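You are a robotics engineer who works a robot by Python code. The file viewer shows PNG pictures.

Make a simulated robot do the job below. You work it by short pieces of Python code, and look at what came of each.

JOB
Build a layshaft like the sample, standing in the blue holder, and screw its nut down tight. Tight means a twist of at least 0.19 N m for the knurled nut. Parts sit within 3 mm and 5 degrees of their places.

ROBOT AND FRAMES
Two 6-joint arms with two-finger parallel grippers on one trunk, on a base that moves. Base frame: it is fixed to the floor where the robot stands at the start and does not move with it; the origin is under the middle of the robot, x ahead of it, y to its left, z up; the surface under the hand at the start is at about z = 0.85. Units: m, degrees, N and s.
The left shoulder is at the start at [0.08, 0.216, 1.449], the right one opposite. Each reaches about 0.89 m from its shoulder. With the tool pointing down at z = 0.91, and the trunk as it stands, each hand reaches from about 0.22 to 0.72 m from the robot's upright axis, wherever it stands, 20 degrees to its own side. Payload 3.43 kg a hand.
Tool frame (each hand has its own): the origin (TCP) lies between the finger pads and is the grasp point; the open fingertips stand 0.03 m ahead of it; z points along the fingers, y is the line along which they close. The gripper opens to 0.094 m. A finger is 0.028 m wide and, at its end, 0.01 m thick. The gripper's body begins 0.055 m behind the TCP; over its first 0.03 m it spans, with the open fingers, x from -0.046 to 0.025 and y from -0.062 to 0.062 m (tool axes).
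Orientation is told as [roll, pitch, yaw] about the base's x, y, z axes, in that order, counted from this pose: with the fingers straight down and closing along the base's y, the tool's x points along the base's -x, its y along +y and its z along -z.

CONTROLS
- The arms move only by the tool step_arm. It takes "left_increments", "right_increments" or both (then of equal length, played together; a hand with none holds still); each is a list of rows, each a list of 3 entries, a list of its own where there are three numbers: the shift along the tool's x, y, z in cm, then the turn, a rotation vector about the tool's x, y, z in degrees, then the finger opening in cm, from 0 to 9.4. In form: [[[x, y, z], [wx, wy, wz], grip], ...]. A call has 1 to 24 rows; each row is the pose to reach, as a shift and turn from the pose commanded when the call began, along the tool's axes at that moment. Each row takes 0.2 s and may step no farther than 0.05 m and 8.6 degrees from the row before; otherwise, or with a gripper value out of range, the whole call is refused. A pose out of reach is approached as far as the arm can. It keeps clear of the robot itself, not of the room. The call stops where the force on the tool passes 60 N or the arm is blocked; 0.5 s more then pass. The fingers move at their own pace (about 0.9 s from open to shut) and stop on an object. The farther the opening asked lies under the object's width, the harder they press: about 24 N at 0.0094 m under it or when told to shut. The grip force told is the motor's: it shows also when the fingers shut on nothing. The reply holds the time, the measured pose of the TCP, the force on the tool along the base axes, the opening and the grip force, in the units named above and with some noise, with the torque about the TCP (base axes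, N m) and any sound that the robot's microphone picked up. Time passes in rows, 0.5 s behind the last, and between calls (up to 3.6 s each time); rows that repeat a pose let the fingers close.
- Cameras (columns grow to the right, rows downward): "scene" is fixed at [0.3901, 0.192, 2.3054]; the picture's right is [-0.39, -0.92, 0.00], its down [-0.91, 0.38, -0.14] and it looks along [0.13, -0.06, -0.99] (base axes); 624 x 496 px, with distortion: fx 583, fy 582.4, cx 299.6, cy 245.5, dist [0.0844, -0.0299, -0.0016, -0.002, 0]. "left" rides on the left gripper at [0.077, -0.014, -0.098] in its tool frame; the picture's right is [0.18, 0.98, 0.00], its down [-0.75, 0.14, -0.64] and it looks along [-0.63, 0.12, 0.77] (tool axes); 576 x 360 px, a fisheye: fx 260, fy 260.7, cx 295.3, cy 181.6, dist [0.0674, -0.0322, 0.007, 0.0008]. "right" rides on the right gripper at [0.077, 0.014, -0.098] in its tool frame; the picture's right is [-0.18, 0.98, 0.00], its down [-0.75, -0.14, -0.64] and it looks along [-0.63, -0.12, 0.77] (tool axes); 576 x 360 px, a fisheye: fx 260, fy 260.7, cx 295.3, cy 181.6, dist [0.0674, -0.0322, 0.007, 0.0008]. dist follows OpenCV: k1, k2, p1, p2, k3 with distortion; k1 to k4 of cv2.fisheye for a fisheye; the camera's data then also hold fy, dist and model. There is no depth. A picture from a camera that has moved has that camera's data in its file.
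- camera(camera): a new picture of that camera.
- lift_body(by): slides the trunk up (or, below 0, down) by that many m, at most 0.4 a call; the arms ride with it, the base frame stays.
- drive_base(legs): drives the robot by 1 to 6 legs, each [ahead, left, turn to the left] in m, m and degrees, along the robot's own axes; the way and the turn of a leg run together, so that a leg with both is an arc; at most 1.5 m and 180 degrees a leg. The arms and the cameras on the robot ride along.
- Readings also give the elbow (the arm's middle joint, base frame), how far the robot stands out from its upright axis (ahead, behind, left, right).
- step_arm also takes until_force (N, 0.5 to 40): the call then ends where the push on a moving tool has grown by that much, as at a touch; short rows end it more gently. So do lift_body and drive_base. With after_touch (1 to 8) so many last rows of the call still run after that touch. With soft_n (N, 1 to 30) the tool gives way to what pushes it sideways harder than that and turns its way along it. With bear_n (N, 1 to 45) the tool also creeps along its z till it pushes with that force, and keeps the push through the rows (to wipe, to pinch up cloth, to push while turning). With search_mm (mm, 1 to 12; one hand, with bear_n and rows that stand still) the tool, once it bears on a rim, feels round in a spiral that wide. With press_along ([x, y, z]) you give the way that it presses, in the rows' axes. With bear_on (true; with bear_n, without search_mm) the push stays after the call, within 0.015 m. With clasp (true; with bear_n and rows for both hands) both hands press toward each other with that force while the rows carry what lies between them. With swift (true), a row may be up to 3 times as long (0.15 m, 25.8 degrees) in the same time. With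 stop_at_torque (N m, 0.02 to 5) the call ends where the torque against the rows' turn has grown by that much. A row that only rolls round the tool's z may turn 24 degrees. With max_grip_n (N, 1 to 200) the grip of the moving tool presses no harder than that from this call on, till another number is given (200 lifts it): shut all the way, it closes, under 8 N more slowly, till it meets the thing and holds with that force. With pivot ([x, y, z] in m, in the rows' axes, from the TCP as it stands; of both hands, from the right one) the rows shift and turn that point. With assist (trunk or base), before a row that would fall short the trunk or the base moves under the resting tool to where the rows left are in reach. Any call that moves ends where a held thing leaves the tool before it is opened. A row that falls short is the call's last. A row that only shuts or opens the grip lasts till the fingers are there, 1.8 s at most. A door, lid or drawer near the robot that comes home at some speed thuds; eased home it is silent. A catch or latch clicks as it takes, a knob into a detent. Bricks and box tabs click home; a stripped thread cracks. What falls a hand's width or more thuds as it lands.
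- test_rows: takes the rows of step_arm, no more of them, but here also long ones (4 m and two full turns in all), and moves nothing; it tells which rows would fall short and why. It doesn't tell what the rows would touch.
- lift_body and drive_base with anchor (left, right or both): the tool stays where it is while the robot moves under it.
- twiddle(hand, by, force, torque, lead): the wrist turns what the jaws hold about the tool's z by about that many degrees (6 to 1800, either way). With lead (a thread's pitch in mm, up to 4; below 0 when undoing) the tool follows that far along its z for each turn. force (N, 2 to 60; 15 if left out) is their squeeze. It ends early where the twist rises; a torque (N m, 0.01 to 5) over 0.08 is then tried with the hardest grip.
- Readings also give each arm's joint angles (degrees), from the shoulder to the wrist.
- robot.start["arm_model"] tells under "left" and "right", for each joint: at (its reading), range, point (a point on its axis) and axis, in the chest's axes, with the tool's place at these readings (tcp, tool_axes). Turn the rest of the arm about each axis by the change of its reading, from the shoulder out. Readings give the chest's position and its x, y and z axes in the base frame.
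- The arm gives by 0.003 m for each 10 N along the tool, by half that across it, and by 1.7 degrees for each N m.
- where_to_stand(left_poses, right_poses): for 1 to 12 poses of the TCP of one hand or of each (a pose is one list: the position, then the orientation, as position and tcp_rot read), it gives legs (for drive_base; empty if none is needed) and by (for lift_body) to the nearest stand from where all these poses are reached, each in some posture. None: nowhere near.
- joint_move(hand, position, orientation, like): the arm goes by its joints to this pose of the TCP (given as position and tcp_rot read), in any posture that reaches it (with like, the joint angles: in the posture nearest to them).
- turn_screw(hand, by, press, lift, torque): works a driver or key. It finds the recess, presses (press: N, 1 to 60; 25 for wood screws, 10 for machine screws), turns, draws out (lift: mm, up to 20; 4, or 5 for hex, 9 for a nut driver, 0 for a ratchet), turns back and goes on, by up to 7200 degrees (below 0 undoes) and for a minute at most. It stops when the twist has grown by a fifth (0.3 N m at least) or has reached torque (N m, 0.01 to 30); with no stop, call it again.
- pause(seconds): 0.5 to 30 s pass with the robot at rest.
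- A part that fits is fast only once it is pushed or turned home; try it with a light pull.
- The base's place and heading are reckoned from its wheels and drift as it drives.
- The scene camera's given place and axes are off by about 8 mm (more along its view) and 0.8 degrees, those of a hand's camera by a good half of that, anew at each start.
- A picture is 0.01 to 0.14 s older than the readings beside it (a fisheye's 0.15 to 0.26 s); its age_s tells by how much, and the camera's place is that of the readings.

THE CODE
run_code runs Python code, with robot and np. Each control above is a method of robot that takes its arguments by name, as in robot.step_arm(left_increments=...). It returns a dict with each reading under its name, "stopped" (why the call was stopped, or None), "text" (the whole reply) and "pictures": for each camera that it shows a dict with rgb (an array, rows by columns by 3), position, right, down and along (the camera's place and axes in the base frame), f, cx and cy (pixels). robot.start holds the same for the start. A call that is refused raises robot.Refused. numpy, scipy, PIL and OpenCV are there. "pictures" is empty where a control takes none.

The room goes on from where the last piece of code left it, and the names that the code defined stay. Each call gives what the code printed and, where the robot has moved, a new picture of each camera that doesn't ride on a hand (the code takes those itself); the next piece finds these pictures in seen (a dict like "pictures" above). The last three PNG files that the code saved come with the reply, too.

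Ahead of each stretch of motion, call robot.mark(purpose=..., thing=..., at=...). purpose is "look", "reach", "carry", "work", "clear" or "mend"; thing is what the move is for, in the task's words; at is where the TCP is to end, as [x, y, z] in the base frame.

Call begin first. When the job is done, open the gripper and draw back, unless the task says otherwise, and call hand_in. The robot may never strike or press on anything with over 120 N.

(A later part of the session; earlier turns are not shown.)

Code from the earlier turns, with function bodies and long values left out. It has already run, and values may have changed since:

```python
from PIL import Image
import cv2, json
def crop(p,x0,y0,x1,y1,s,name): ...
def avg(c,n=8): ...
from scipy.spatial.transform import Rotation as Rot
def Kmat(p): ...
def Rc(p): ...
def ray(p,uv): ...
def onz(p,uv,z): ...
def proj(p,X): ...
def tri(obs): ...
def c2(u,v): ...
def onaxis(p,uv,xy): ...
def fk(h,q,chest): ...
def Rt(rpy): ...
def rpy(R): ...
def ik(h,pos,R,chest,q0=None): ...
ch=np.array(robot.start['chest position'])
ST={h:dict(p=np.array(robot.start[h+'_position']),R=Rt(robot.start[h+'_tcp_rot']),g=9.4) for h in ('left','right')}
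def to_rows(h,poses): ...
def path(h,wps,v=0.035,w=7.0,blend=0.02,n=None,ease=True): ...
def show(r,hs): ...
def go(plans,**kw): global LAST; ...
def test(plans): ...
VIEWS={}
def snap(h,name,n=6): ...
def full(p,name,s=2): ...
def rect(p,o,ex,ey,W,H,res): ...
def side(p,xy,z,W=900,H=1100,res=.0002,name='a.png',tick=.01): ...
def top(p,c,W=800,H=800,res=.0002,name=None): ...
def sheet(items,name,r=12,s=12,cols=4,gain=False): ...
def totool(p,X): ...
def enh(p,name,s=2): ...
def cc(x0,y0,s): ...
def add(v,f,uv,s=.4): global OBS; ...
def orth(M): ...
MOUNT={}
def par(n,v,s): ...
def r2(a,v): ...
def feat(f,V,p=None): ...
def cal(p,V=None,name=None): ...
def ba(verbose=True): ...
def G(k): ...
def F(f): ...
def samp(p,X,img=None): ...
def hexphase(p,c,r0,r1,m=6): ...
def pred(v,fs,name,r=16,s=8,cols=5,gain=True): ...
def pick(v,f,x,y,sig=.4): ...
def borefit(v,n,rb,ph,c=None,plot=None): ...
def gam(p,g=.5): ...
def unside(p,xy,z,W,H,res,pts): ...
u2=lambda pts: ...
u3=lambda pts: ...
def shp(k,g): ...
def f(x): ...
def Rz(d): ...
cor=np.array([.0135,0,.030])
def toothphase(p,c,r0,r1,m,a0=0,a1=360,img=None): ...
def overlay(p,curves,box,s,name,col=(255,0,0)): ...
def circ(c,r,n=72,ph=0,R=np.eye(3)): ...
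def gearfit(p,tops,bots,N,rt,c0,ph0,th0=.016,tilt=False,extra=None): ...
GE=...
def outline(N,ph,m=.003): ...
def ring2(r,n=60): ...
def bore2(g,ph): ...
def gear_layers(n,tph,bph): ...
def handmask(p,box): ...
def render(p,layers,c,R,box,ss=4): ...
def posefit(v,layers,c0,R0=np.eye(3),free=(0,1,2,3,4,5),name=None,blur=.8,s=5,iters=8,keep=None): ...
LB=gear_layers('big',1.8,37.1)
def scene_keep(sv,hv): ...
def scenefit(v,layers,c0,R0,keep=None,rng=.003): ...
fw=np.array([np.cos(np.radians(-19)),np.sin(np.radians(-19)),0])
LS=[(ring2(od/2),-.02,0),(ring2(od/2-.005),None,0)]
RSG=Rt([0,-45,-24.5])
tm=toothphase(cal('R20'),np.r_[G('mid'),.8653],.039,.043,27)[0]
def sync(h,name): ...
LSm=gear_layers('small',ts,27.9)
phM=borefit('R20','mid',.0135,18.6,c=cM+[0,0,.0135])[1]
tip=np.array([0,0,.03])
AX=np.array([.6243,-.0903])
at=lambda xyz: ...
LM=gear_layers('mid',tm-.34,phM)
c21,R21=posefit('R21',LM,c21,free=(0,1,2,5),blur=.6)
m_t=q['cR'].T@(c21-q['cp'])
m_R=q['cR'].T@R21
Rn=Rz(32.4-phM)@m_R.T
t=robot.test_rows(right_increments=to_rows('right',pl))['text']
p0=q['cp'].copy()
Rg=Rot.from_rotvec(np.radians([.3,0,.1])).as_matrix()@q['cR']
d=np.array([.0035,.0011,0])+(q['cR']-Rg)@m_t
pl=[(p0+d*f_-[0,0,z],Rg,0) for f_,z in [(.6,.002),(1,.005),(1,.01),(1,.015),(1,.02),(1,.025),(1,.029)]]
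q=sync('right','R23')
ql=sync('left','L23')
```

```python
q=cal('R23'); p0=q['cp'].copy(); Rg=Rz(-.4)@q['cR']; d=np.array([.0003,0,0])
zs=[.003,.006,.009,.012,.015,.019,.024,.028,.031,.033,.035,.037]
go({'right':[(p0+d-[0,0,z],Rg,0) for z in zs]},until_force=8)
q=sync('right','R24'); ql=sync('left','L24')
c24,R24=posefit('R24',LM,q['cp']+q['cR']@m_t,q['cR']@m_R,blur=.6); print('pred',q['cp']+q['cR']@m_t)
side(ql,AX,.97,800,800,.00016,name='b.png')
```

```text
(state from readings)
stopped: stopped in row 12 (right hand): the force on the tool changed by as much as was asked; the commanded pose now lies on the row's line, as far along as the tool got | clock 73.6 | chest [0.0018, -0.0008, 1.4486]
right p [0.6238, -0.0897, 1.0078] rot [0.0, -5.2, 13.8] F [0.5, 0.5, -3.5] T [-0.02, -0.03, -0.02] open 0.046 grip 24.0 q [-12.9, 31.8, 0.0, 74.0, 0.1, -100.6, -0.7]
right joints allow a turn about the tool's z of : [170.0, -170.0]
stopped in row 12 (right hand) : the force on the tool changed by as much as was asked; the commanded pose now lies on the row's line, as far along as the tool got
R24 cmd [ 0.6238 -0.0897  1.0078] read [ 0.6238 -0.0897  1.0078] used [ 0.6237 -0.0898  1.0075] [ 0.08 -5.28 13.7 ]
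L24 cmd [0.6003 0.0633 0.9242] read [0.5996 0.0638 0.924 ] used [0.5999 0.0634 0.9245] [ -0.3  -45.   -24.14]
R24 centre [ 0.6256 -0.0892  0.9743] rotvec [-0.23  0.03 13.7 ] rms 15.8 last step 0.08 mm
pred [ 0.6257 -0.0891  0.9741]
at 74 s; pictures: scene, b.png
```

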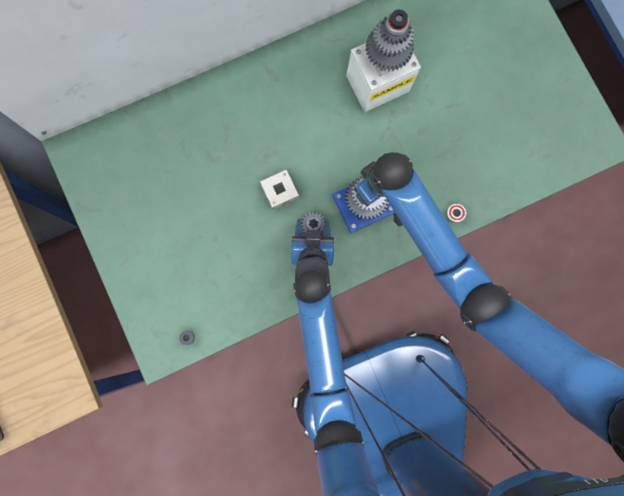

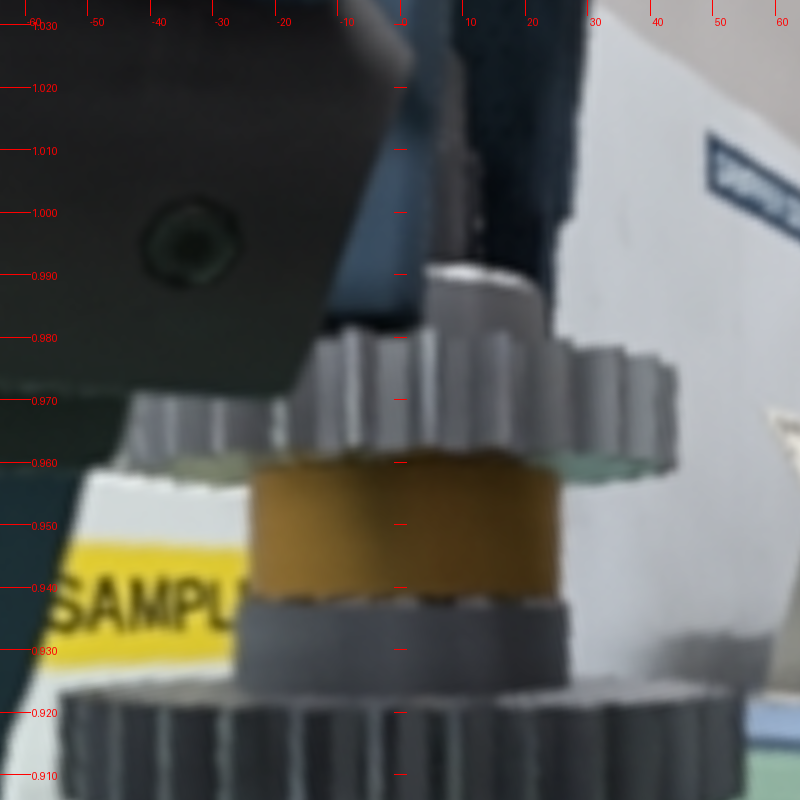

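```python
q=cal('R24'); p0=q['cp'].copy(); Rg=q['cR'].copy()
back=p0+[-.046,-.0115,.018]
ST['right']['g']=6.6
p1=[(p0,Rg,6.6)]+path('right',[(back,Rg,6.6)],v=.03); test({'right':p1})
robot.mark(purpose='clear',thing='middle gear',at=back.tolist())
go({'right':p1})
q=sync('right','R25')
RBE=Rt([0,-3,0]); gBE=np.r_[G('bearing'),.852]-RBE@tip
pl=path('right',[(back+[-.03,-.07,-.015],Rt([0,-4.5,9]),6.6),(gBE+[0,0,.035],RBE,6.6)],v=.038); test({'right':pl})
robot.mark(purpose='reach',thing='bearing',at=gBE.tolist())
go({'right':pl})
q=sync('right','R26'); full(q,'a.png'); S26=snap('scene','S26',16)
ql=sync('left','L26'); cS,RS_=posefit('L26',LSm,np.r_[G('small'),.8633],free=(0,1,2,5),name='c.png')
posefit('R25',LM,c24,R24,blur=.6); side(cal('R25'),AX,1.0,800,800,.00014,name='b.png')
```

```text
5 rows: every row is in reach
stopped: None | clock 76.1 | chest [-0.001, -0.0006, 1.4492]
right p [0.5774, -0.1029, 1.0239] rot [0.0, -5.2, 13.8] F [0.6, 0.0, 0.0] T [-0.02, -0.01, -0.01] open 0.0657 grip 0.0 q [-12.7, 24.8, 0.0, 88.9, 0.1, -108.5, -0.9]
right joints allow a turn about the tool's z of : [170.0, -170.0]
R25 cmd [ 0.5777 -0.1013  1.0255] read [ 0.5774 -0.1029  1.0239] used [ 0.5775 -0.1027  1.0241] [ 0.03 -5.28 13.65]
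8 rows: every row is in reach
stopped: None | clock 78.2 | chest [-0.0011, -0.0006, 1.4492]
right p [0.5108, -0.2913, 0.9192] rot [0.4, -3.1, 0.0] F [-0.2, -0.3, -0.5] T [0.0, 0.0, -0.02] open 0.0657 grip 0.0 q [10.4, 11.6, 0.0, 89.1, 0.9, -97.9, -10.4]
right joints allow a turn about the tool's z of : [180.0, -160.0]
R26 cmd [ 0.5113 -0.2912  0.917 ] read [ 0.5108 -0.2913  0.9192] used [ 0.511  -0.2913  0.9193] [ 0.36 -2.9   0.15]
L26 cmd [0.5999 0.0634 0.9245] read [0.6008 0.0639 0.9253] used [0.6005 0.0633 0.925 ] [ -0.29 -45.09 -24.23]
L26 centre [0.6234 0.0503 0.8633] rotvec [0.   0.   0.02] rms 9.9 last step 0.04 mm
R25 centre [ 0.6258 -0.0897  0.972 ] rotvec [-0.14  0.05 13.76] rms 14.0 last step 0.04 mm
at 78 s; pictures: scene, a.png, c.png, b.png
```

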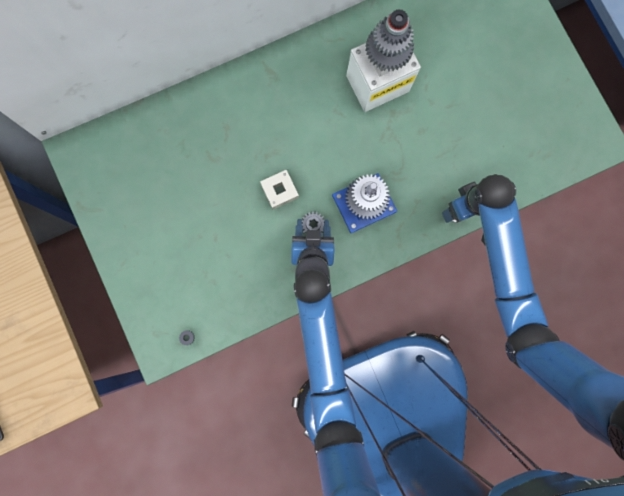

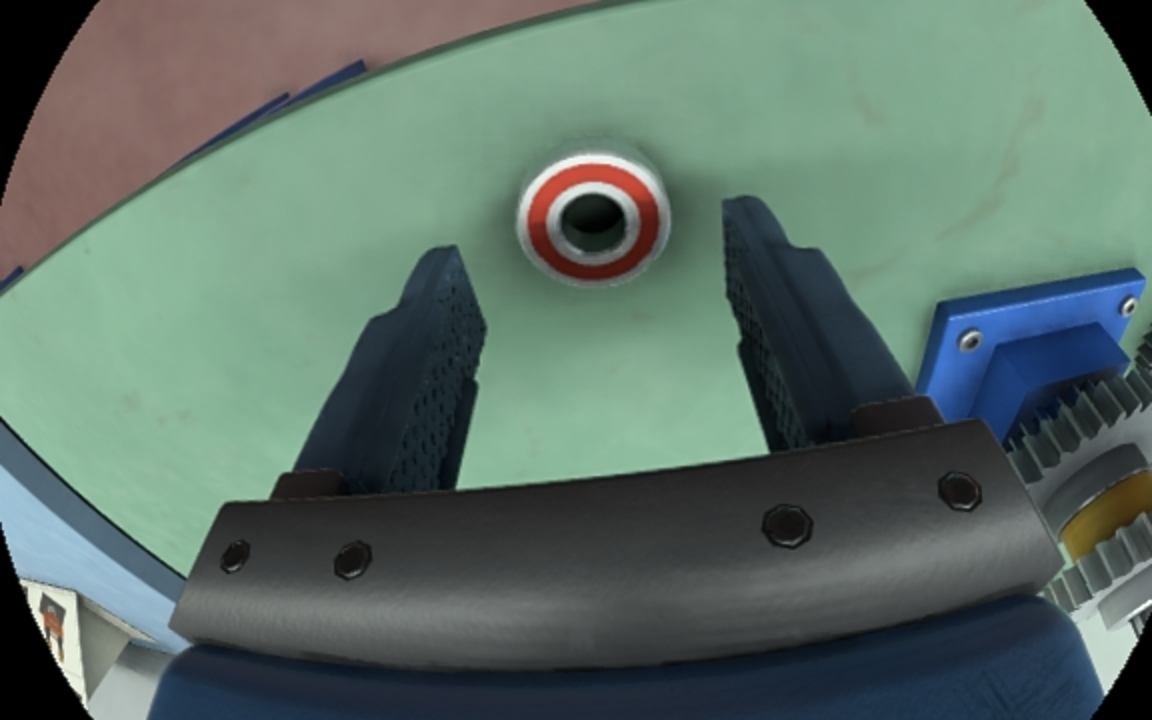

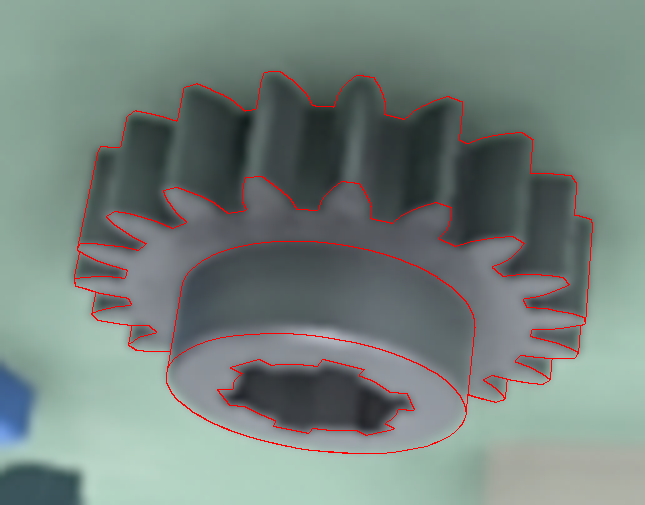

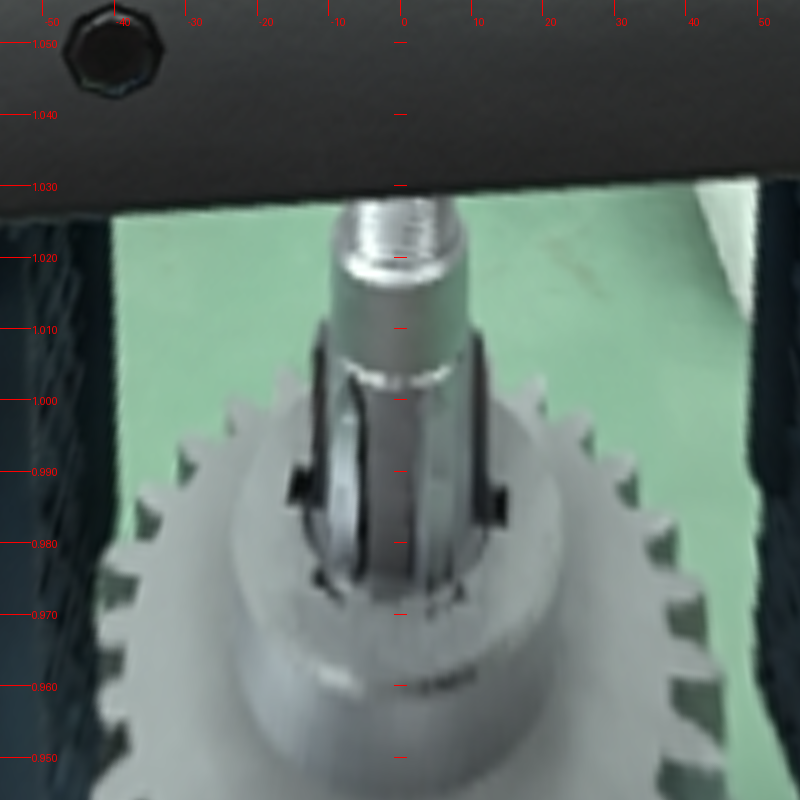

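```python
gSG=cS+[0,0,.0012]-RSG@cor
pl=path('left',[(gSG,RSG,5.0)],v=.015)+[(gSG,RSG,0)]
robot.mark(purpose='reach',thing='small gear',at=gSG.tolist())
go({'left':pl})
q=sync('left','L27'); c27,R27=posefit('L27',LSm,cS,free=(0,1,2,5),name='c.png'); print('rel',c27-(q['cp']+q['cR']@cor))
posefit('L27',LSm,c27,R27)
```

```text
stopped: None | clock 80.3 | chest [-0.0012, -0.0007, 1.4492]
left p [0.6127, 0.0557, 0.896] rot [-0.1, -45.1, -24.3] F [-0.7, 0.4, -0.1] T [-0.1, -0.07, -0.06] open 0.0375 grip 23.8 q [-13.9, 9.7, 0.0, 76.5, 11.3, -42.1, -15.7]
left joints allow a turn about the tool's z of : [150.0, -180.0]
L27 cmd [0.6128 0.0551 0.8952] read [0.6127 0.0557 0.896 ] used [0.6128 0.0552 0.8957] [ -0.2  -45.15 -24.27]
L27 centre [0.6242 0.0499 0.8642] rotvec [ 0.    0.   -0.11] rms 11.0 last step 0.10 mm
rel [ 0.0008 -0.0005 -0.0008]
L27 centre [0.6237 0.05   0.8643] rotvec [-0.1   0.99 -0.39] rms 10.7 last step 0.10 mm
at 80 s; pictures: scene, c.png
```

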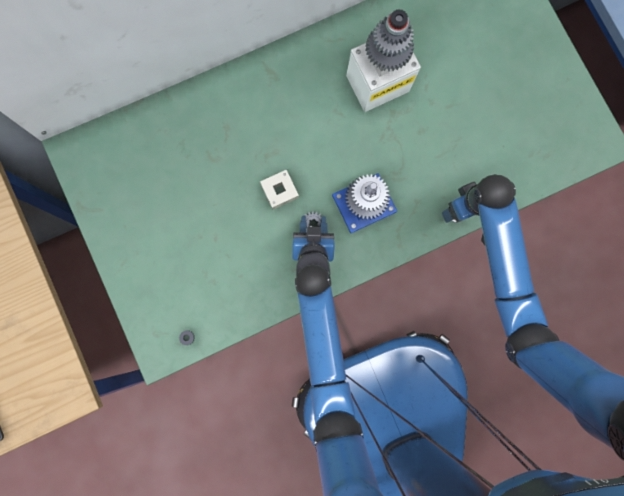

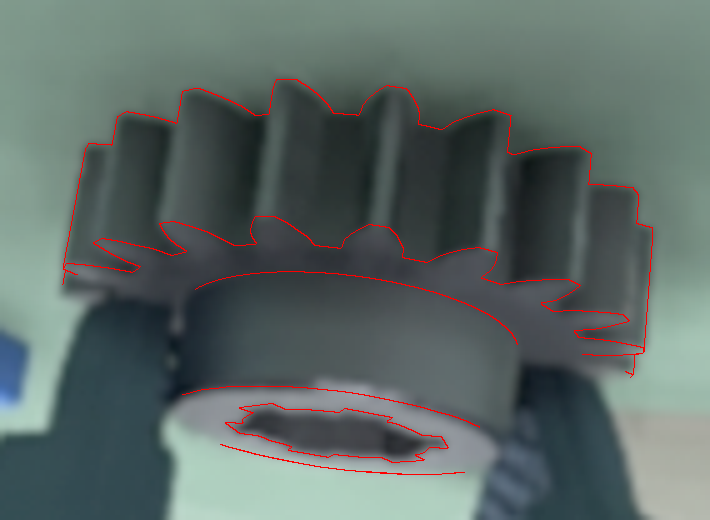

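```python
q=cal('L27'); g_t=q['cR'].T@(c27-[.0003,0,0]-q['cp']); g_R=q['cR'].T@R27
Rn=Rz(32.3-27.9)@g_R.T; print(rpy(Rn))
at=lambda xyz:np.array(xyz)-Rn@g_t
pl=path('left',[(at([.623,.048,.95]),q['cR'],0),(at([.623,-.005,1.064]),Rn,0),(at([*AX,1.064]),Rn,0)],v=.032,blend=.03)
pl+=[(at([*AX,z]),Rn,0) for z in (1.059,1.055)]
t=robot.test_rows(left_increments=to_rows('left',pl))['text']; print(t); assert 'every row' in t
robot.mark(purpose='carry',thing='small gear',at=at([*AX,1.0]).tolist())
go({'left':pl})
q=sync('left','L28'); S28=snap('scene','S28',16)
c28,R28=posefit('L28',LSm,q['cp']+q['cR']@g_t,q['cR']@g_R); print('pred',q['cp']+q['cR']@g_t)
cs=scenefit('S28',LSm,c28,Rz(4.4),scene_keep('S28','L28'))
side(q,AX,1.02,800,900,res=.00014,name='b.png'); top(cal('S28'),[*AX,c28[2]],700,700,.00014,'c.png')
```

```text
[ -0.2031 -45.1523 -19.7597]
every row is in reach
stopped: None | clock 84.0 | chest [-0.0005, -0.0008, 1.4492]
left p [0.6135, -0.0852, 1.0874] rot [0.2, -45.0, -20.0] F [-0.3, -0.5, -2.9] T [0.02, 0.04, 0.03] open 0.0375 grip 23.8 q [-32.3, 21.8, 0.0, 94.3, -9.2, -72.0, 11.6]
left joints allow a turn about the tool's z of : [180.0, -160.0]
L28 cmd [ 0.6128 -0.0858  1.0865] read [ 0.6135 -0.0852  1.0874] used [ 0.6137 -0.0853  1.087 ] [  0.12 -45.05 -20.07]
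L28 centre [ 0.6261 -0.0898  1.0553] rotvec [0.49 1.2  4.39] rms 12.6 last step 0.01 mm
pred [ 0.6252 -0.0897  1.0555]
S28 scene fit [ 0.625  -0.0897  1.0553] 4.193859022879357
at 84 s; pictures: scene, b.png, c.png
```

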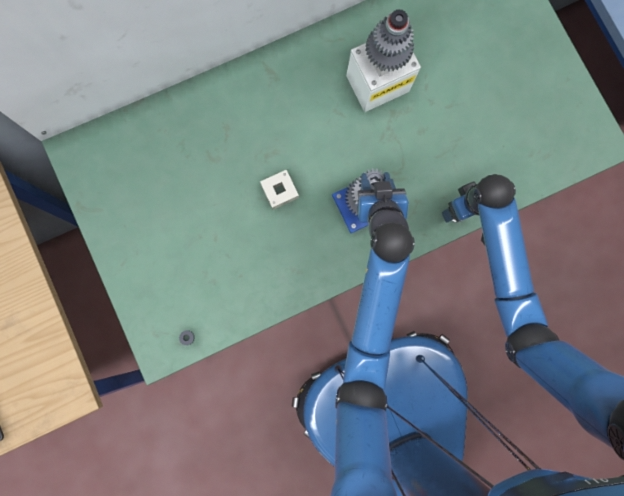

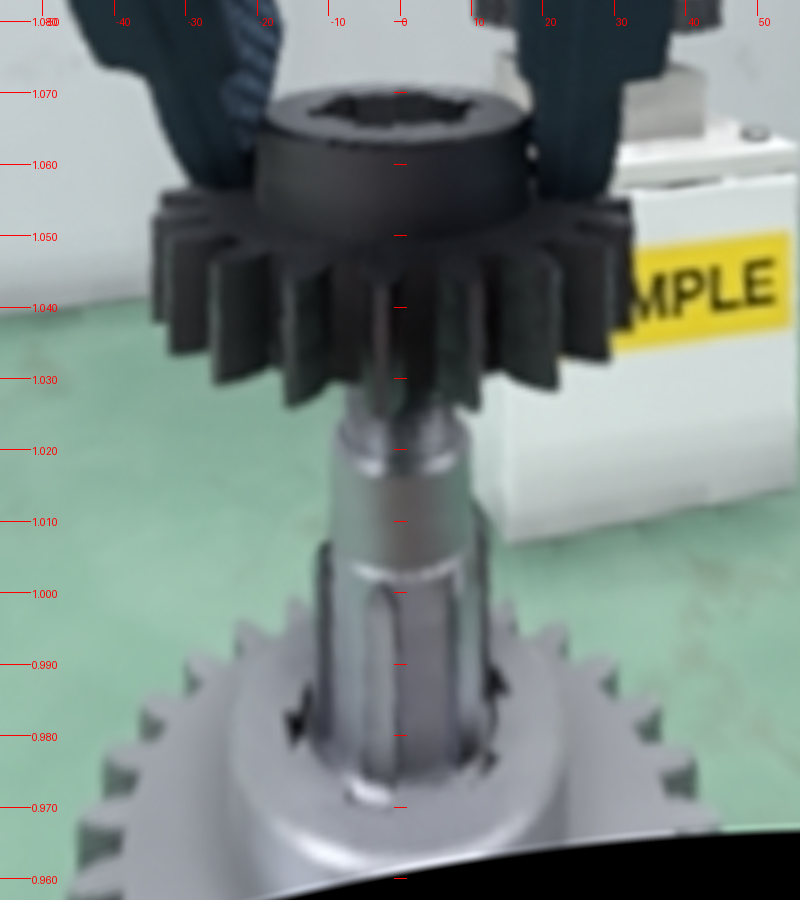

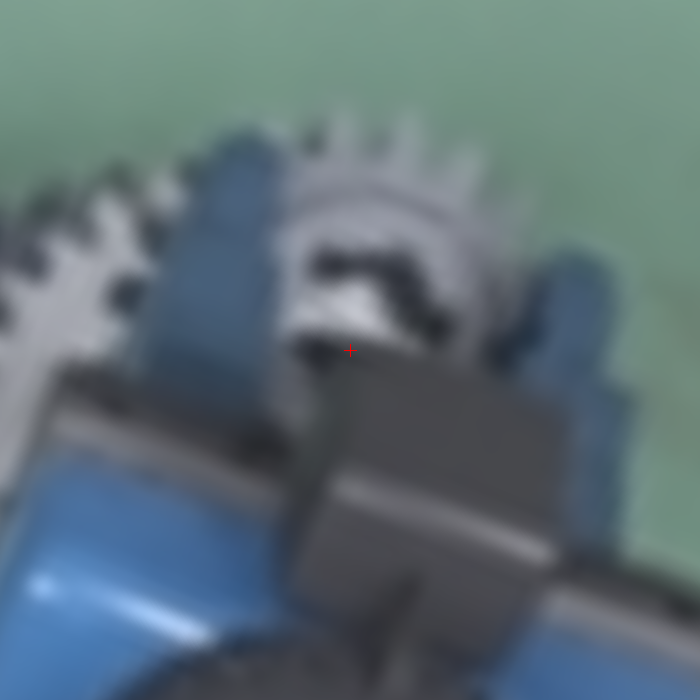

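```python
q=cal('L28'); p0=q['cp'].copy(); Rg=q['cR']; d=np.array([-.0007,-.0009,0])
zs=[.004,.009,.014,.017,.020,.024,.028,.031,.034,.037,.041,.046,.050,.053,.055,.057,.059]
go({'left':[(p0+d-[0,0,z],Rg,0) for z in zs]},until_force=7)
q=sync('left','L29'); S29=snap('scene','S29',16)
c29,R29=posefit('L29',LSm,q['cp']+q['cR']@g_t,q['cR']@g_R); print('pred',q['cp']+q['cR']@g_t)
side(q,AX,1.0,800,800,res=.00014,name='b.png')
```

```text
(state from readings)
stopped: stopped in row 17 (left hand): the force on the tool changed by as much as was asked; the commanded pose now lies on the row's line, as far along as the tool got | clock 88.0 | chest [0.0003, 0.001, 1.4486]
left p [0.6127, -0.0867, 1.0313] rot [0.2, -45.3, -19.8] F [2.5, 0.7, -0.4] T [0.0, 0.0, 0.04] open 0.0375 grip 24.4 q [-32.7, 19.2, 0.0, 87.7, -10.5, -62.8, 13.9]
left joints allow a turn about the tool's z of : [180.0, -150.0]
stopped in row 17 (left hand) : the force on the tool changed by as much as was asked; the commanded pose now lies on the row's line, as far along as the tool got
L29 cmd [ 0.6127 -0.0867  1.0313] read [ 0.6127 -0.0867  1.0313] used [ 0.6127 -0.0868  1.031 ] [  0.26 -45.2  -19.86]
L29 centre [ 0.625  -0.0911  0.9997] rotvec [0.47 0.04 5.12] rms 13.5 last step 0.03 mm
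pred [ 0.6243 -0.0911  0.9995]
at 88 s; pictures: scene, b.png
```

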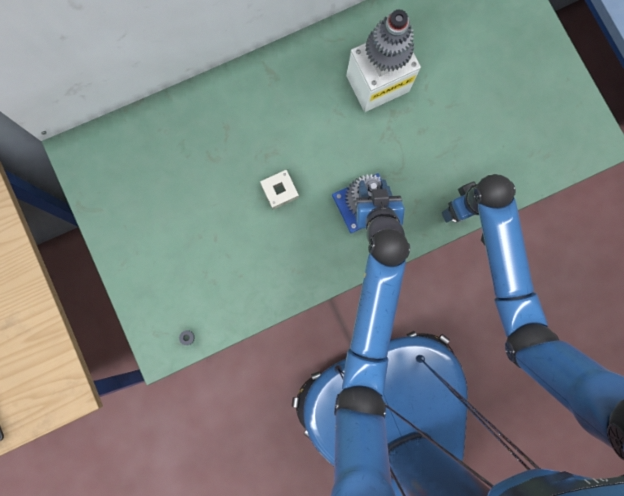

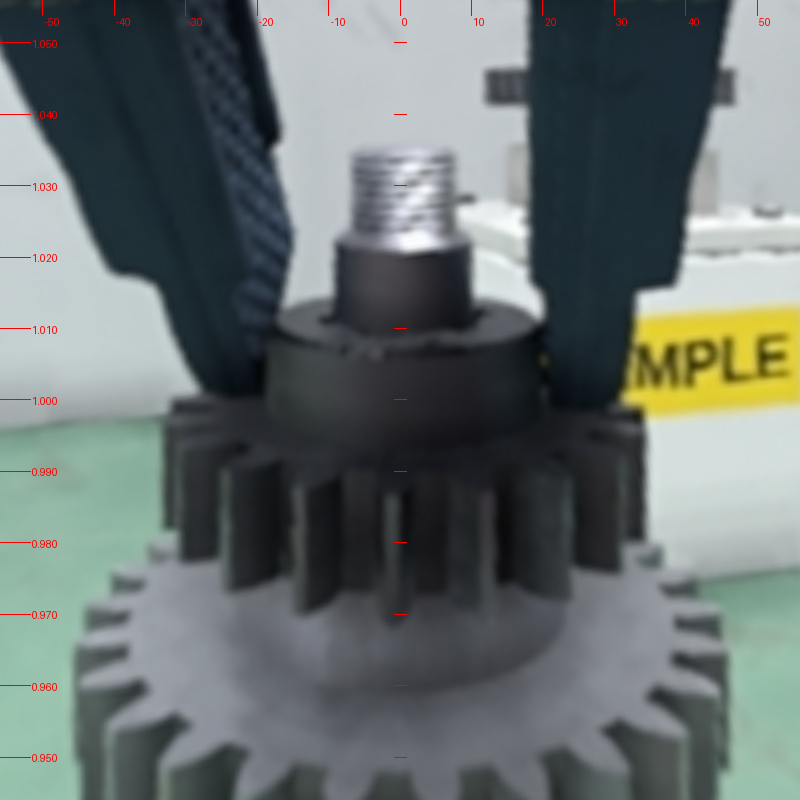

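```python
q=cal('L29'); p0=q['cp'].copy(); Rg=q['cR'].copy()
back=p0-.052*fw+[0,0,.01]
robot.mark(purpose='clear',thing='small gear',at=back.tolist())
ST['left']['g']=5.4
go({'left':[(p0,Rg,5.4)]+path('left',[(back,Rg,5.4)],v=.03)})
q=sync('left','L30')
RN=Rt([0,0,20]); gN=np.r_[G('nut'),.852]-RN@tip
pl=path('left',[(back+[-.04,.16,-.03],Rt([0,-32,-8]),5.4),(gN+[0,0,.035],RN,5.4)],v=.042)
t=robot.test_rows(left_increments=to_rows('left',pl))['text']; print(t); assert 'every row' in t
robot.mark(purpose='reach',thing='knurled nut',at=gN.tolist())
go({'left':pl})
q=sync('left','L31'); S31=snap('scene','S31',16); top(q,F('nut'),700,700,.00008,'a.png')
q=sync('right','R31'); top(q,F('bearing'),700,700,.0001,'b.png')
Image.fromarray(np.hstack([np.array(side(cal(v),AX,1.025,500,700,.00005,name='c.png',tick=.002)) for v in('L29','L12','L30')])).save('c.png')
```

```text
stopped: None | clock 90.5 | chest [0.0006, 0.0004, 1.4498]
left p [0.5627, -0.0684, 1.0403] rot [0.2, -44.8, -19.9] F [0.1, -0.2, -0.2] T [0.03, 0.02, -0.03] open 0.0542 grip 0.0 q [-34.2, 11.9, 0.0, 100.0, -11.1, -68.5, 14.4]
left joints allow a turn about the tool's z of : [180.0, -150.0]
L30 cmd [ 0.5635 -0.0699  1.041 ] read [ 0.5627 -0.0684  1.0403] used [ 0.5628 -0.0686  1.0402] [  0.35 -44.85 -19.93]
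every row is in reach
stopped: None | clock 94.1 | chest [0.0005, 0.0002, 1.4498]
left p [0.4853, 0.4395, 0.9168] rot [-0.2, 0.3, 19.5] F [-0.7, -0.1, -0.7] T [-0.02, 0.01, 0.02] open 0.0542 grip 0.0 q [28.9, 17.5, 0.0, 80.6, 0.2, -98.3, -9.4]
left joints allow a turn about the tool's z of : [160.0, -180.0]
L31 cmd [0.4828 0.4415 0.917 ] read [0.4853 0.4395 0.9168] used [0.4854 0.439  0.9169] [-0.14  0.22 19.41]
R31 cmd [ 0.511  -0.2913  0.9193] read [ 0.5119 -0.2907  0.9184] used [ 0.5119 -0.2908  0.9186] [ 0.3  -2.89  0.17]
at 94 s; pictures: scene, a.png, b.png, c.png
```

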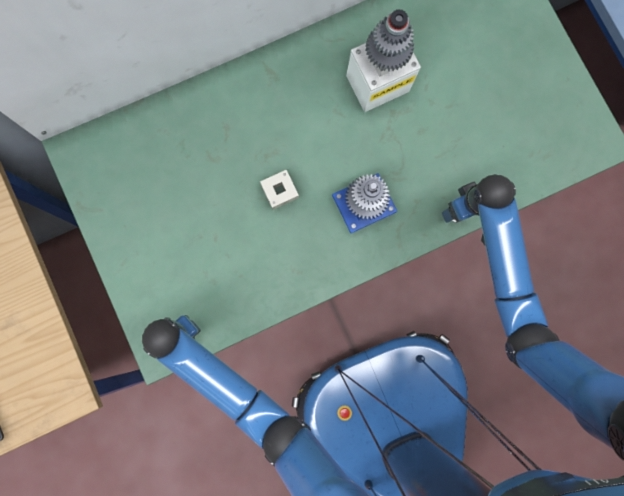

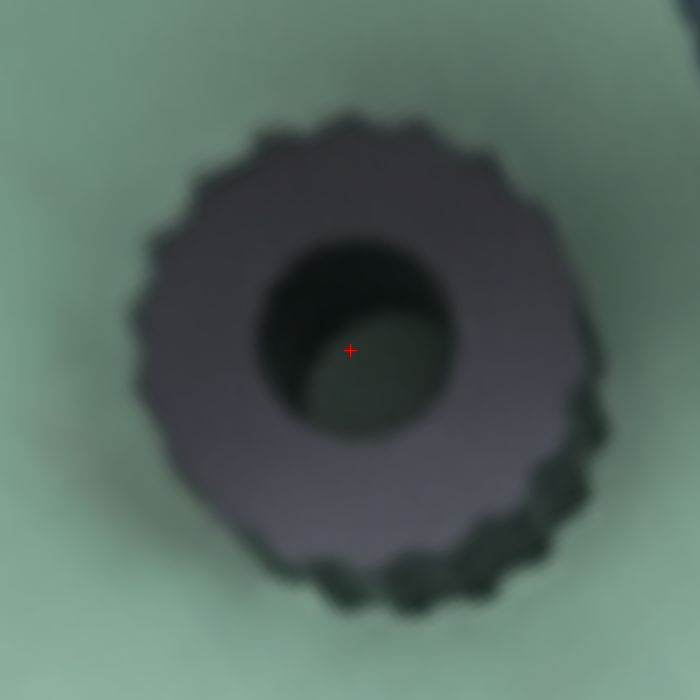

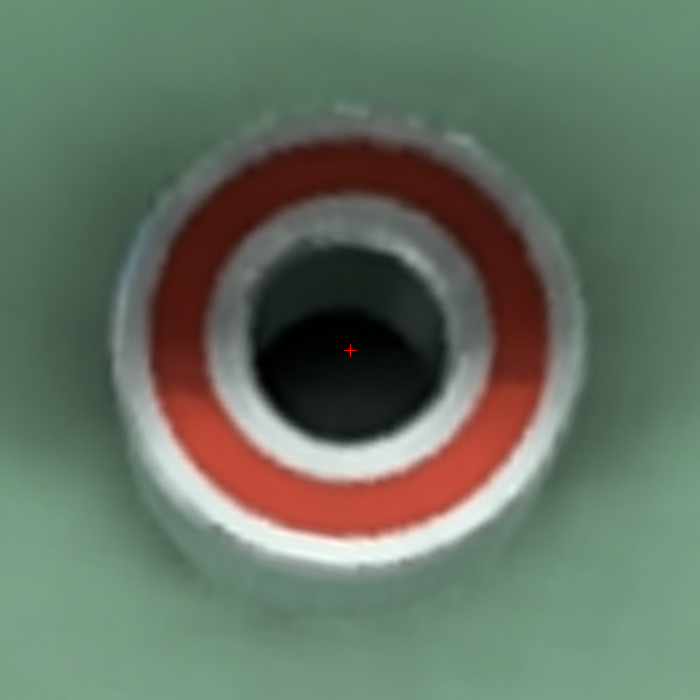

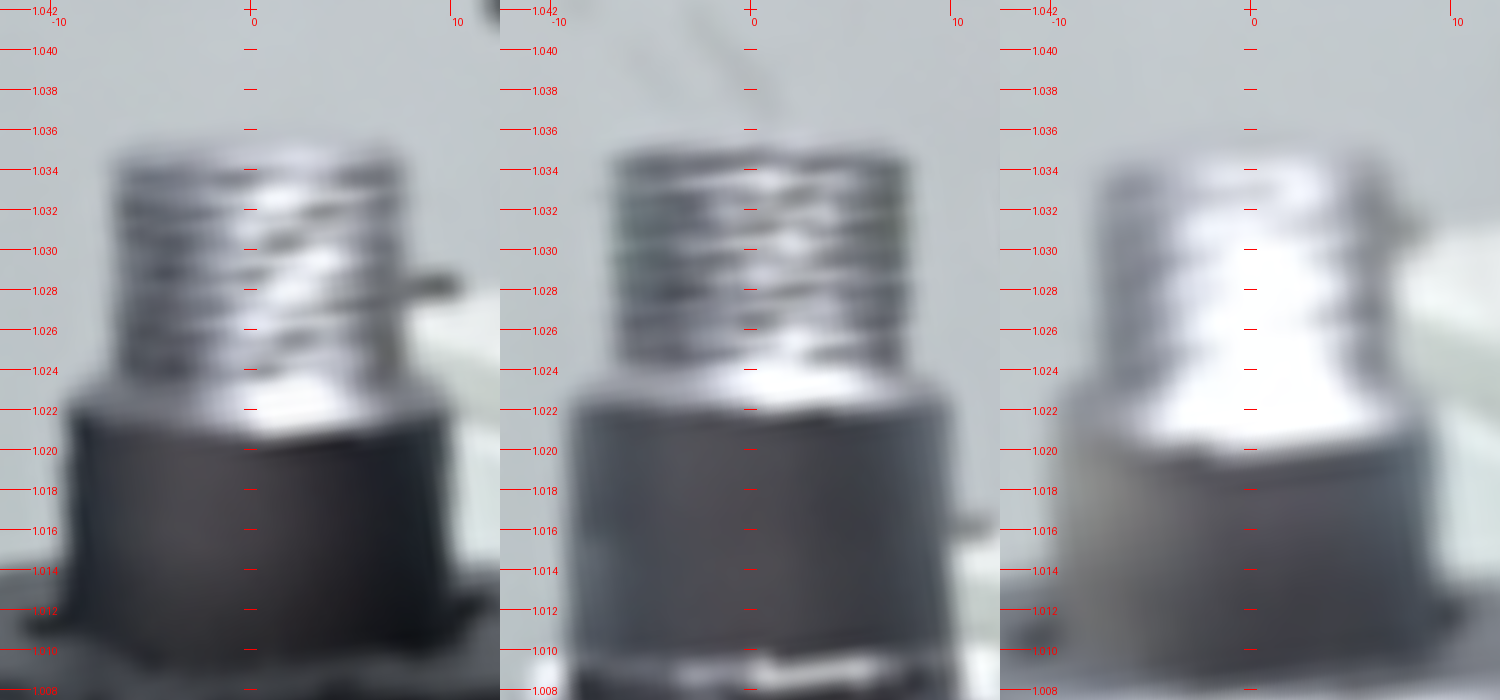

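```python
LBe=[(ring2(.0235),-.014,0),(ring2(.020),None,0),(ring2(.0145),None,0),(ring2(.0098),None,0)]
cBe,_=posefit('R31',LBe,[.5144,-.2906,.8635],free=(0,1,2),blur=.6)
cBe,_=posefit('R31',LBe,[.5144,-.2906,.8635],free=(0,1),blur=.6)
gBE=np.r_[cBe[:2],.8525]-RBE@tip
pl=path('right',[(gBE,RBE,6.0)],v=.015)+[(gBE,RBE,0)]
robot.mark(purpose='reach',thing='bearing',at=gBE.tolist())
go({'right':pl})
q=sync('right','R32'); c32,_=posefit('R32',LBe,cBe,free=(0,1,2),blur=.6,name='a.png'); print('rel',c32-(q['cp']+q['cR']@tip))
posefit('R32',LBe,c32,free=(0,1,2,3,4),blur=.6)
b_t=q['cR'].T@(c32-q['cp']); b_R=q['cR'].T; Rn=Rz(13)@q['cR']; AR=np.array([.6253,-.0895])
at=lambda xyz:np.array(xyz)-Rn@b_t
pl=path('right',[(q['cp']+[.008,.004,.04],q['cR'],0),(at([.60,-.225,.99]),Rz(8)@q['cR'],0),(at([.645,-.165,1.058]),Rn,0),(at([*AR,1.058]),Rn,0)],v=.034,blend=.025)
pl+=[(at([*AR,1.054]),Rn,0)]
print(robot.test_rows(right_increments=to_rows('right',pl))['text']); print([float(ik('right',p,R,ch)[0][5]) for p,R,g in pl]); print(np.array([p+R@b_t for p,R,g in pl]))
```

```text
R31 centre [ 0.5146 -0.291   0.8624] rotvec [0. 0. 0.] rms 11.8 last step 0.03 mm
R31 centre [ 0.5141 -0.291   0.8635] rotvec [0. 0. 0.] rms 12.2 last step 0.01 mm
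stopped: None | clock 96.2 | chest [0.0003, 0.0007, 1.4498]
right p [0.5121, -0.2939, 0.8812] rot [0.2, -3.2, 0.2] F [-0.3, 0.0, 0.5] T [0.0, -0.01, -0.01] open 0.0461 grip 23.9 q [10.4, 11.4, 0.0, 82.6, 0.8, -90.9, -10.6]
right joints allow a turn about the tool's z of : [180.0, -160.0]
R32 cmd [ 0.5126 -0.291   0.8825] read [ 0.5121 -0.2939  0.8812] used [ 0.5121 -0.2933  0.8811] [ 0.1  -3.13  0.2 ]
R32 centre [ 0.5139 -0.2932  0.8627] rotvec [0. 0. 0.] rms 13.7 last step 0.01 mm
rel [0.0002 0.     0.0116]
R32 centre [ 0.5142 -0.2933  0.8624] rotvec [-0.53 -0.42  0.01] rms 13.6 last step 0.10 mm
every row is in reach
[-93.3, -97.1, -100.4, -102.8, -104.9, -106.7, -108.6, -110.2, -111.3, -111.9, -112.2, -112.3, -111.7]
[[ 0.5169 -0.2918  0.8775]
 [ 0.5251 -0.2862  0.9014]
 [ 0.5423 -0.2725  0.9255]
 [ 0.562  -0.2563  0.9475]
 [ 0.5818 -0.2402  0.9696]
 [ 0.6003 -0.223   0.9917]
 [ 0.6161 -0.2037  1.0143]
 [ 0.631  -0.1837  1.0369]
 [ 0.6403 -0.1606  1.054 ]
 [ 0.6359 -0.1302  1.058 ]
 [ 0.6291 -0.1042  1.058 ]
 [ 0.6253 -0.0895  1.058 ]
 [ 0.6253 -0.0895  1.054 ]]
at 96 s; pictures: scene, a.png
```

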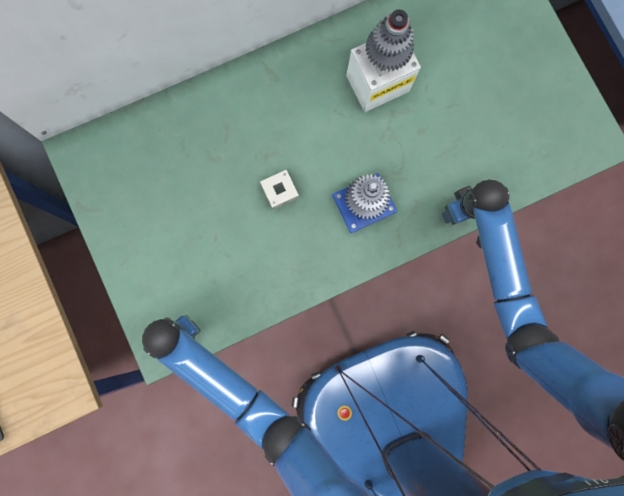

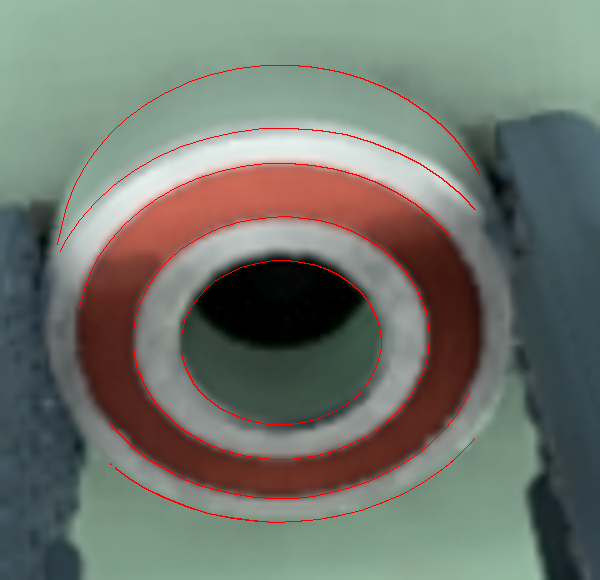

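```python
q=cal('R32')
pl=path('right',[(q['cp']+[.008,.004,.04],q['cR'],0),(at([.60,-.225,.99]),Rz(8)@q['cR'],0),(at([.64,-.165,1.061]),Rn,0),(at([*AR,1.061]),Rn,0)],v=.034,blend=.025)
pl+=[(at([*AR,1.054]),Rn,0)]
t=robot.test_rows(right_increments=to_rows('right',pl))['text']; print(t); assert 'every row' in t
robot.mark(purpose='carry',thing='bearing',at=at([*AR,1.026]).tolist())
go({'right':pl})
q=sync('right','R33'); c33,_=posefit('R33',LBe,q['cp']+q['cR']@b_t,free=(0,1,2),blur=.6); print('pred',q['cp']+q['cR']@b_t)
def without(p,layers,c,R=np.eye(3),grow=7):
    H,W=p['rgb'].shape[:2]; lab,_=render(p,layers,c,R,(0,0,W,H),1); return cv2.dilate((lab>0).astype(np.uint8),np.ones((grow,grow),np.uint8))==0
def lift(L,z,a):
    return [(P@Rz(a)[:2,:2].T,None if zb is None else zb+z,zt+z) for P,zb,zt in L]
STK=lift(LB[:2],-.05,-4.8)+lift(LS[:1],-.016,0)+lift(LM[:2],0,13.8)+lift(LSm[:2],.0268,4.8)
cst,Rst=posefit('R33',STK,[*AR,.973],free=(0,1,2,5),blur=.6,keep=without(q,LBe,c33),name='a.png')
```

```text
every row is in reach
stopped: None | clock 99.1 | chest [0.0011, 0.0005, 1.4498]
right p [0.6243, -0.0876, 1.0742] rot [0.2, -2.9, 12.8] F [-0.1, -0.3, -1.8] T [0.0, -0.01, -0.05] open 0.0461 grip 23.8 q [-13.2, 36.4, 0.0, 78.7, 0.1, -112.2, 0.4]
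right joints allow a turn about the tool's z of : [170.0, -170.0]
R33 cmd [ 0.6235 -0.09    1.0723] read [ 0.6243 -0.0876  1.0742] used [ 0.6243 -0.0877  1.0746] [-0.02 -3.01 12.81]
R33 centre [ 0.6262 -0.0873  1.0561] rotvec [0. 0. 0.] rms 12.5 last step 0.00 mm
pred [ 0.6261 -0.0873  1.0562]
R33 centre [ 0.6249 -0.0903  0.9698] rotvec [ 0.    0.   -0.12] rms 9.3 last step 0.05 mm
at 99 s; pictures: scene, a.png
```

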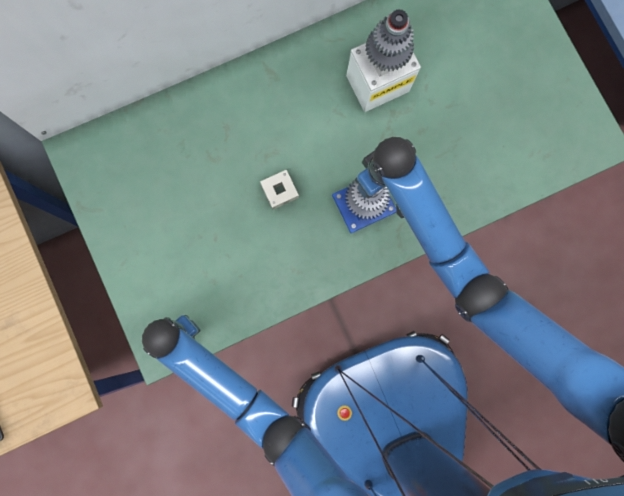

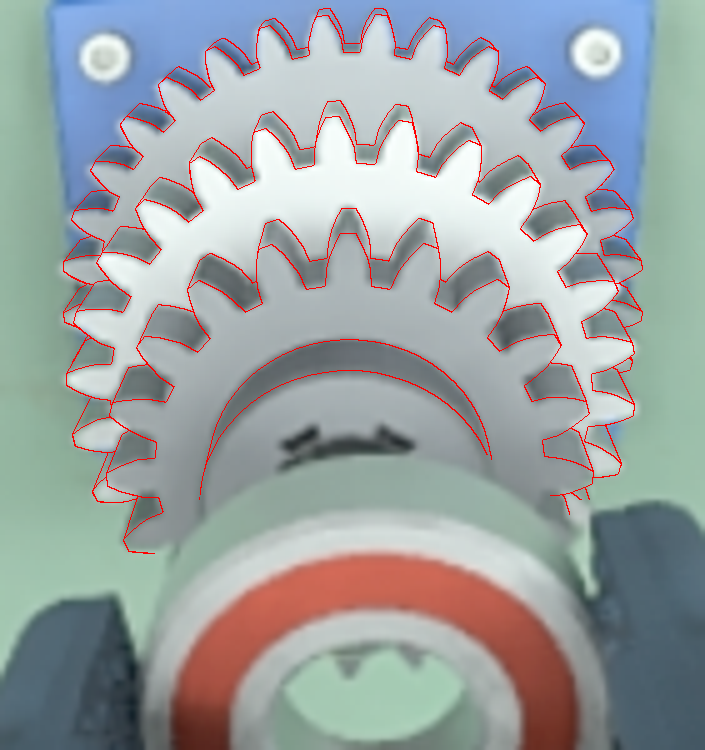

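```python
q=cal('R33'); p0=q['cp'].copy(); Rg=q['cR']; d=np.array([-.0017,-.0030,0])
zs=[.002,.006,.011,.015,.018,.020,.022,.025,.028,.030,.032,.034]
go({'right':[(p0+d-[0,0,z],Rg,0) for z in zs]},until_force=9)
q=sync('right','R34'); c34,_=posefit('R34',LBe,q['cp']+q['cR']@b_t,free=(0,1,2),blur=.6); print('pred',q['cp']+q['cR']@b_t)
cst,Rst=posefit('R34',STK,[*AR,.972],free=(0,1,2,5),blur=.6,keep=without(q,LBe,c34),name='a.png')
top(q,[*AR,c34[2]],800,800,.0001,'c.png')
```

```text
(state from readings)
stopped: stopped in row 12 (right hand): the force on the tool changed by as much as was asked; the commanded pose now lies on the row's line, as far along as the tool got | clock 102.3 | chest [0.0004, 0.0005, 1.4497]
right p [0.6244, -0.0903, 1.0446] rot [0.2, -3.0, 12.8] F [0.1, -0.3, 0.9] T [0.0, -0.04, -0.01] open 0.0461 grip 23.4 q [-12.9, 34.8, 0.0, 75.7, 0.1, -107.4, 0.1]
right joints allow a turn about the tool's z of : [170.0, -170.0]
stopped in row 12 (right hand) : the force on the tool changed by as much as was asked; the commanded pose now lies on the row's line, as far along as the tool got
R34 cmd [ 0.6244 -0.0903  1.0446] read [ 0.6244 -0.0903  1.0446] used [ 0.6245 -0.0901  1.0445] [ 0.13 -3.08 12.81]
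R34 centre [ 0.6265 -0.0896  1.0259] rotvec [0. 0. 0.] rms 13.8 last step 0.01 mm
pred [ 0.6263 -0.0896  1.0261]
R34 centre [ 0.6253 -0.0897  0.9741] rotvec [ 0.    0.   -0.16] rms 10.2 last step 0.01 mm
at 102 s; pictures: scene, a.png, c.png
```

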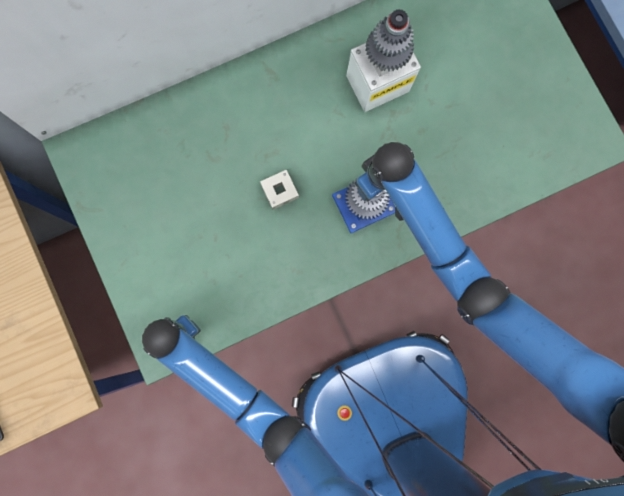

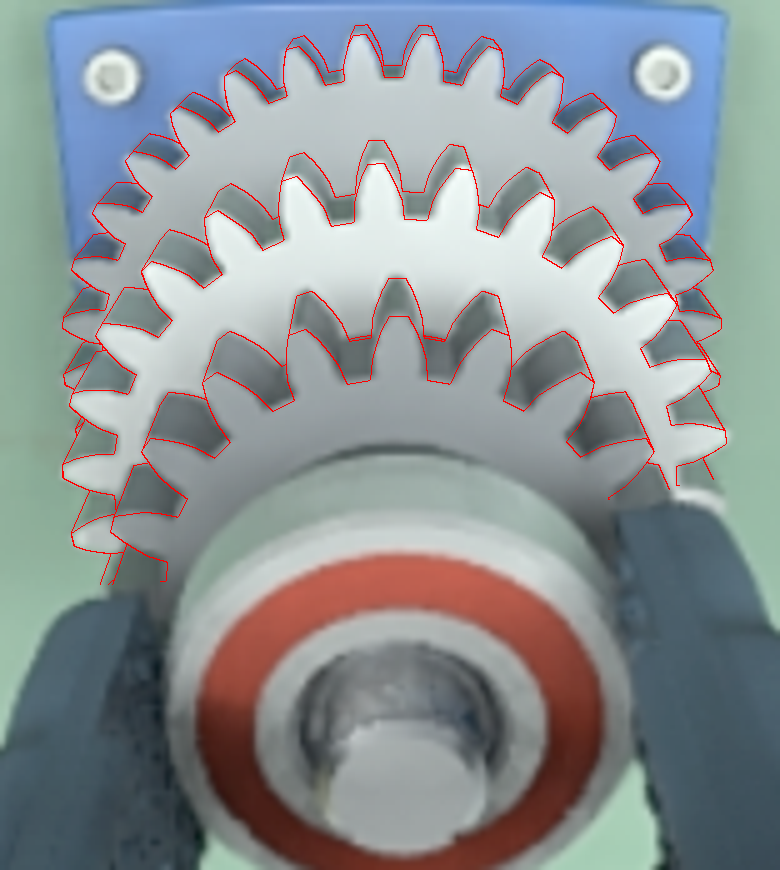

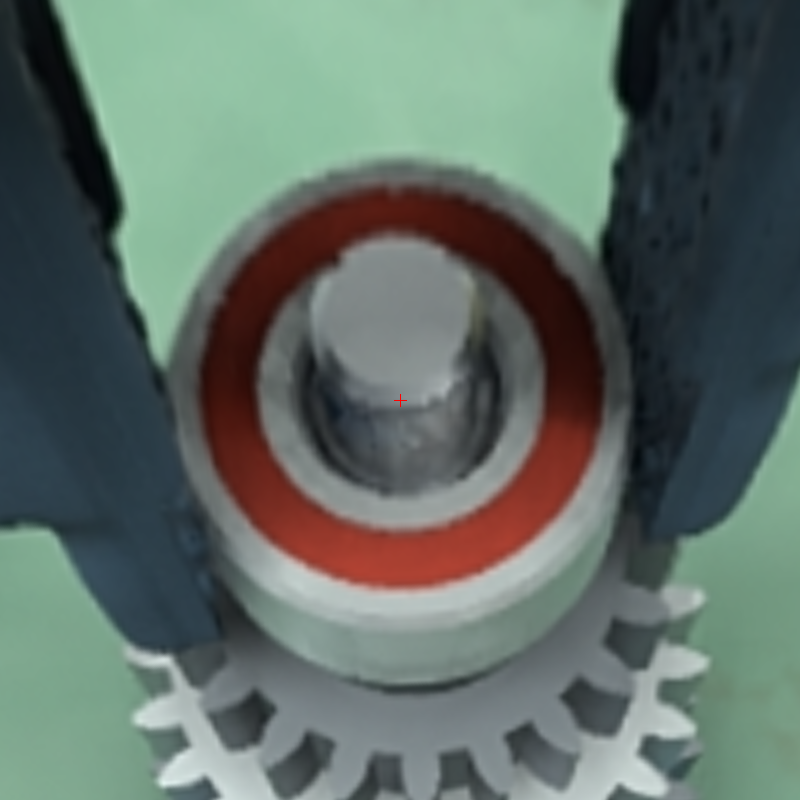

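```python
def virt(h,pos,R,op):
    p=dict(VIEWS['R34' if h=='right' else 'L31']); p['position']=pos+R@MOUNT[h][0]; p['right'],p['down'],p['along']=(R@MOUNT[h][1]).T; p['open']=op; return cal(p)
q=cal('R34'); p0=q['cp'].copy(); Rg=q['cR'].copy()
back=p0+[-.012,-.003,.022]
park=np.array([.50,-.215,1.05]); RP=Rt([0,-38,45])
v=virt('right',park,RP,.094); uvs=proj(v,[[*AX,z] for z in(.92,1.0,1.026,1.05)]); hm=handmask(v,(0,0,576,360)); print(uvs,[hm[int(b),int(a)] for a,b in uvs],ik('right',park,RP,ch))
ST['right']['g']=6.6
pl=[(p0,Rg,6.6)]+path('right',[(back,Rt([0,-6,13]),7.0),(np.array([.565,-.11,1.068]),Rt([0,-19,22]),8.0),(park,RP,9.4)],v=.032,blend=.015)
t=robot.test_rows(right_increments=to_rows('right',pl))['text']; print(t); assert 'every row' in t
robot.mark(purpose='clear',thing='bearing',at=park.tolist())
go({'right':pl})
q=sync('right','R35'); side(q,AX,.965,700,1000,name='b.png'); S35=snap('scene','S35',16)
ql=sync('left','L35')
print([(m,toothphase(ql,F('nut')+[.0009,-.0006,0],.0172,.0185,m,-60,120)) for m in range(18,23)])
LN=[(ring2(.0181),-.012,0),(ring2(.008),None,0)]
cN,_=posefit('L35',LN,F('nut'),free=(0,1,2),name='a.png')
cN,_=posefit('L35',LN,F('nut'),free=(0,1))
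```

```text
[[306.0392 102.392 ]
 [314.5315 164.4726]
 [317.4356 186.9051]
 [320.1284 208.3266]] [np.True_, np.True_, np.True_, np.True_] (array([ 15. ,   1.6,   0. , 117.8,  32.5, -96.8, -49.4]), 0.0)
every row is in reach
stopped: None | clock 104.9 | chest [0.0005, 0.0002, 1.4498]
right p [0.4988, -0.2173, 1.0518] rot [-0.1, -38.0, 45.1] F [0.2, 0.4, -0.5] T [0.01, 0.0, 0.0] open 0.0927 grip 0.0 q [15.4, 1.7, 0.0, 118.0, 32.7, -97.3, -49.8]
right joints allow a turn about the tool's z of : [220.0, -120.0]
R35 cmd [ 0.5   -0.215  1.05 ] read [ 0.4988 -0.2173  1.0518] used [ 0.4988 -0.2173  1.0513] [ -0.12 -38.05  45.22]
L35 cmd [0.4854 0.439  0.9169] read [0.4854 0.4397 0.9166] used [0.4855 0.4392 0.9167] [-0.14  0.19 19.42]
[(18, (14.75, 5.1)), (19, (15.53, 4.3)), (20, (16.34, 2.6)), (21, (0.42, 1.1)), (22, (4.56, 0.4))]
L35 centre [0.4834 0.4411 0.862 ] rotvec [0. 0. 0.] rms 6.6 last step 0.32 mm
L35 centre [0.4836 0.4413 0.8615] rotvec [0. 0. 0.] rms 6.4 last step 0.00 mm
at 105 s; pictures: scene, b.png, a.png
```

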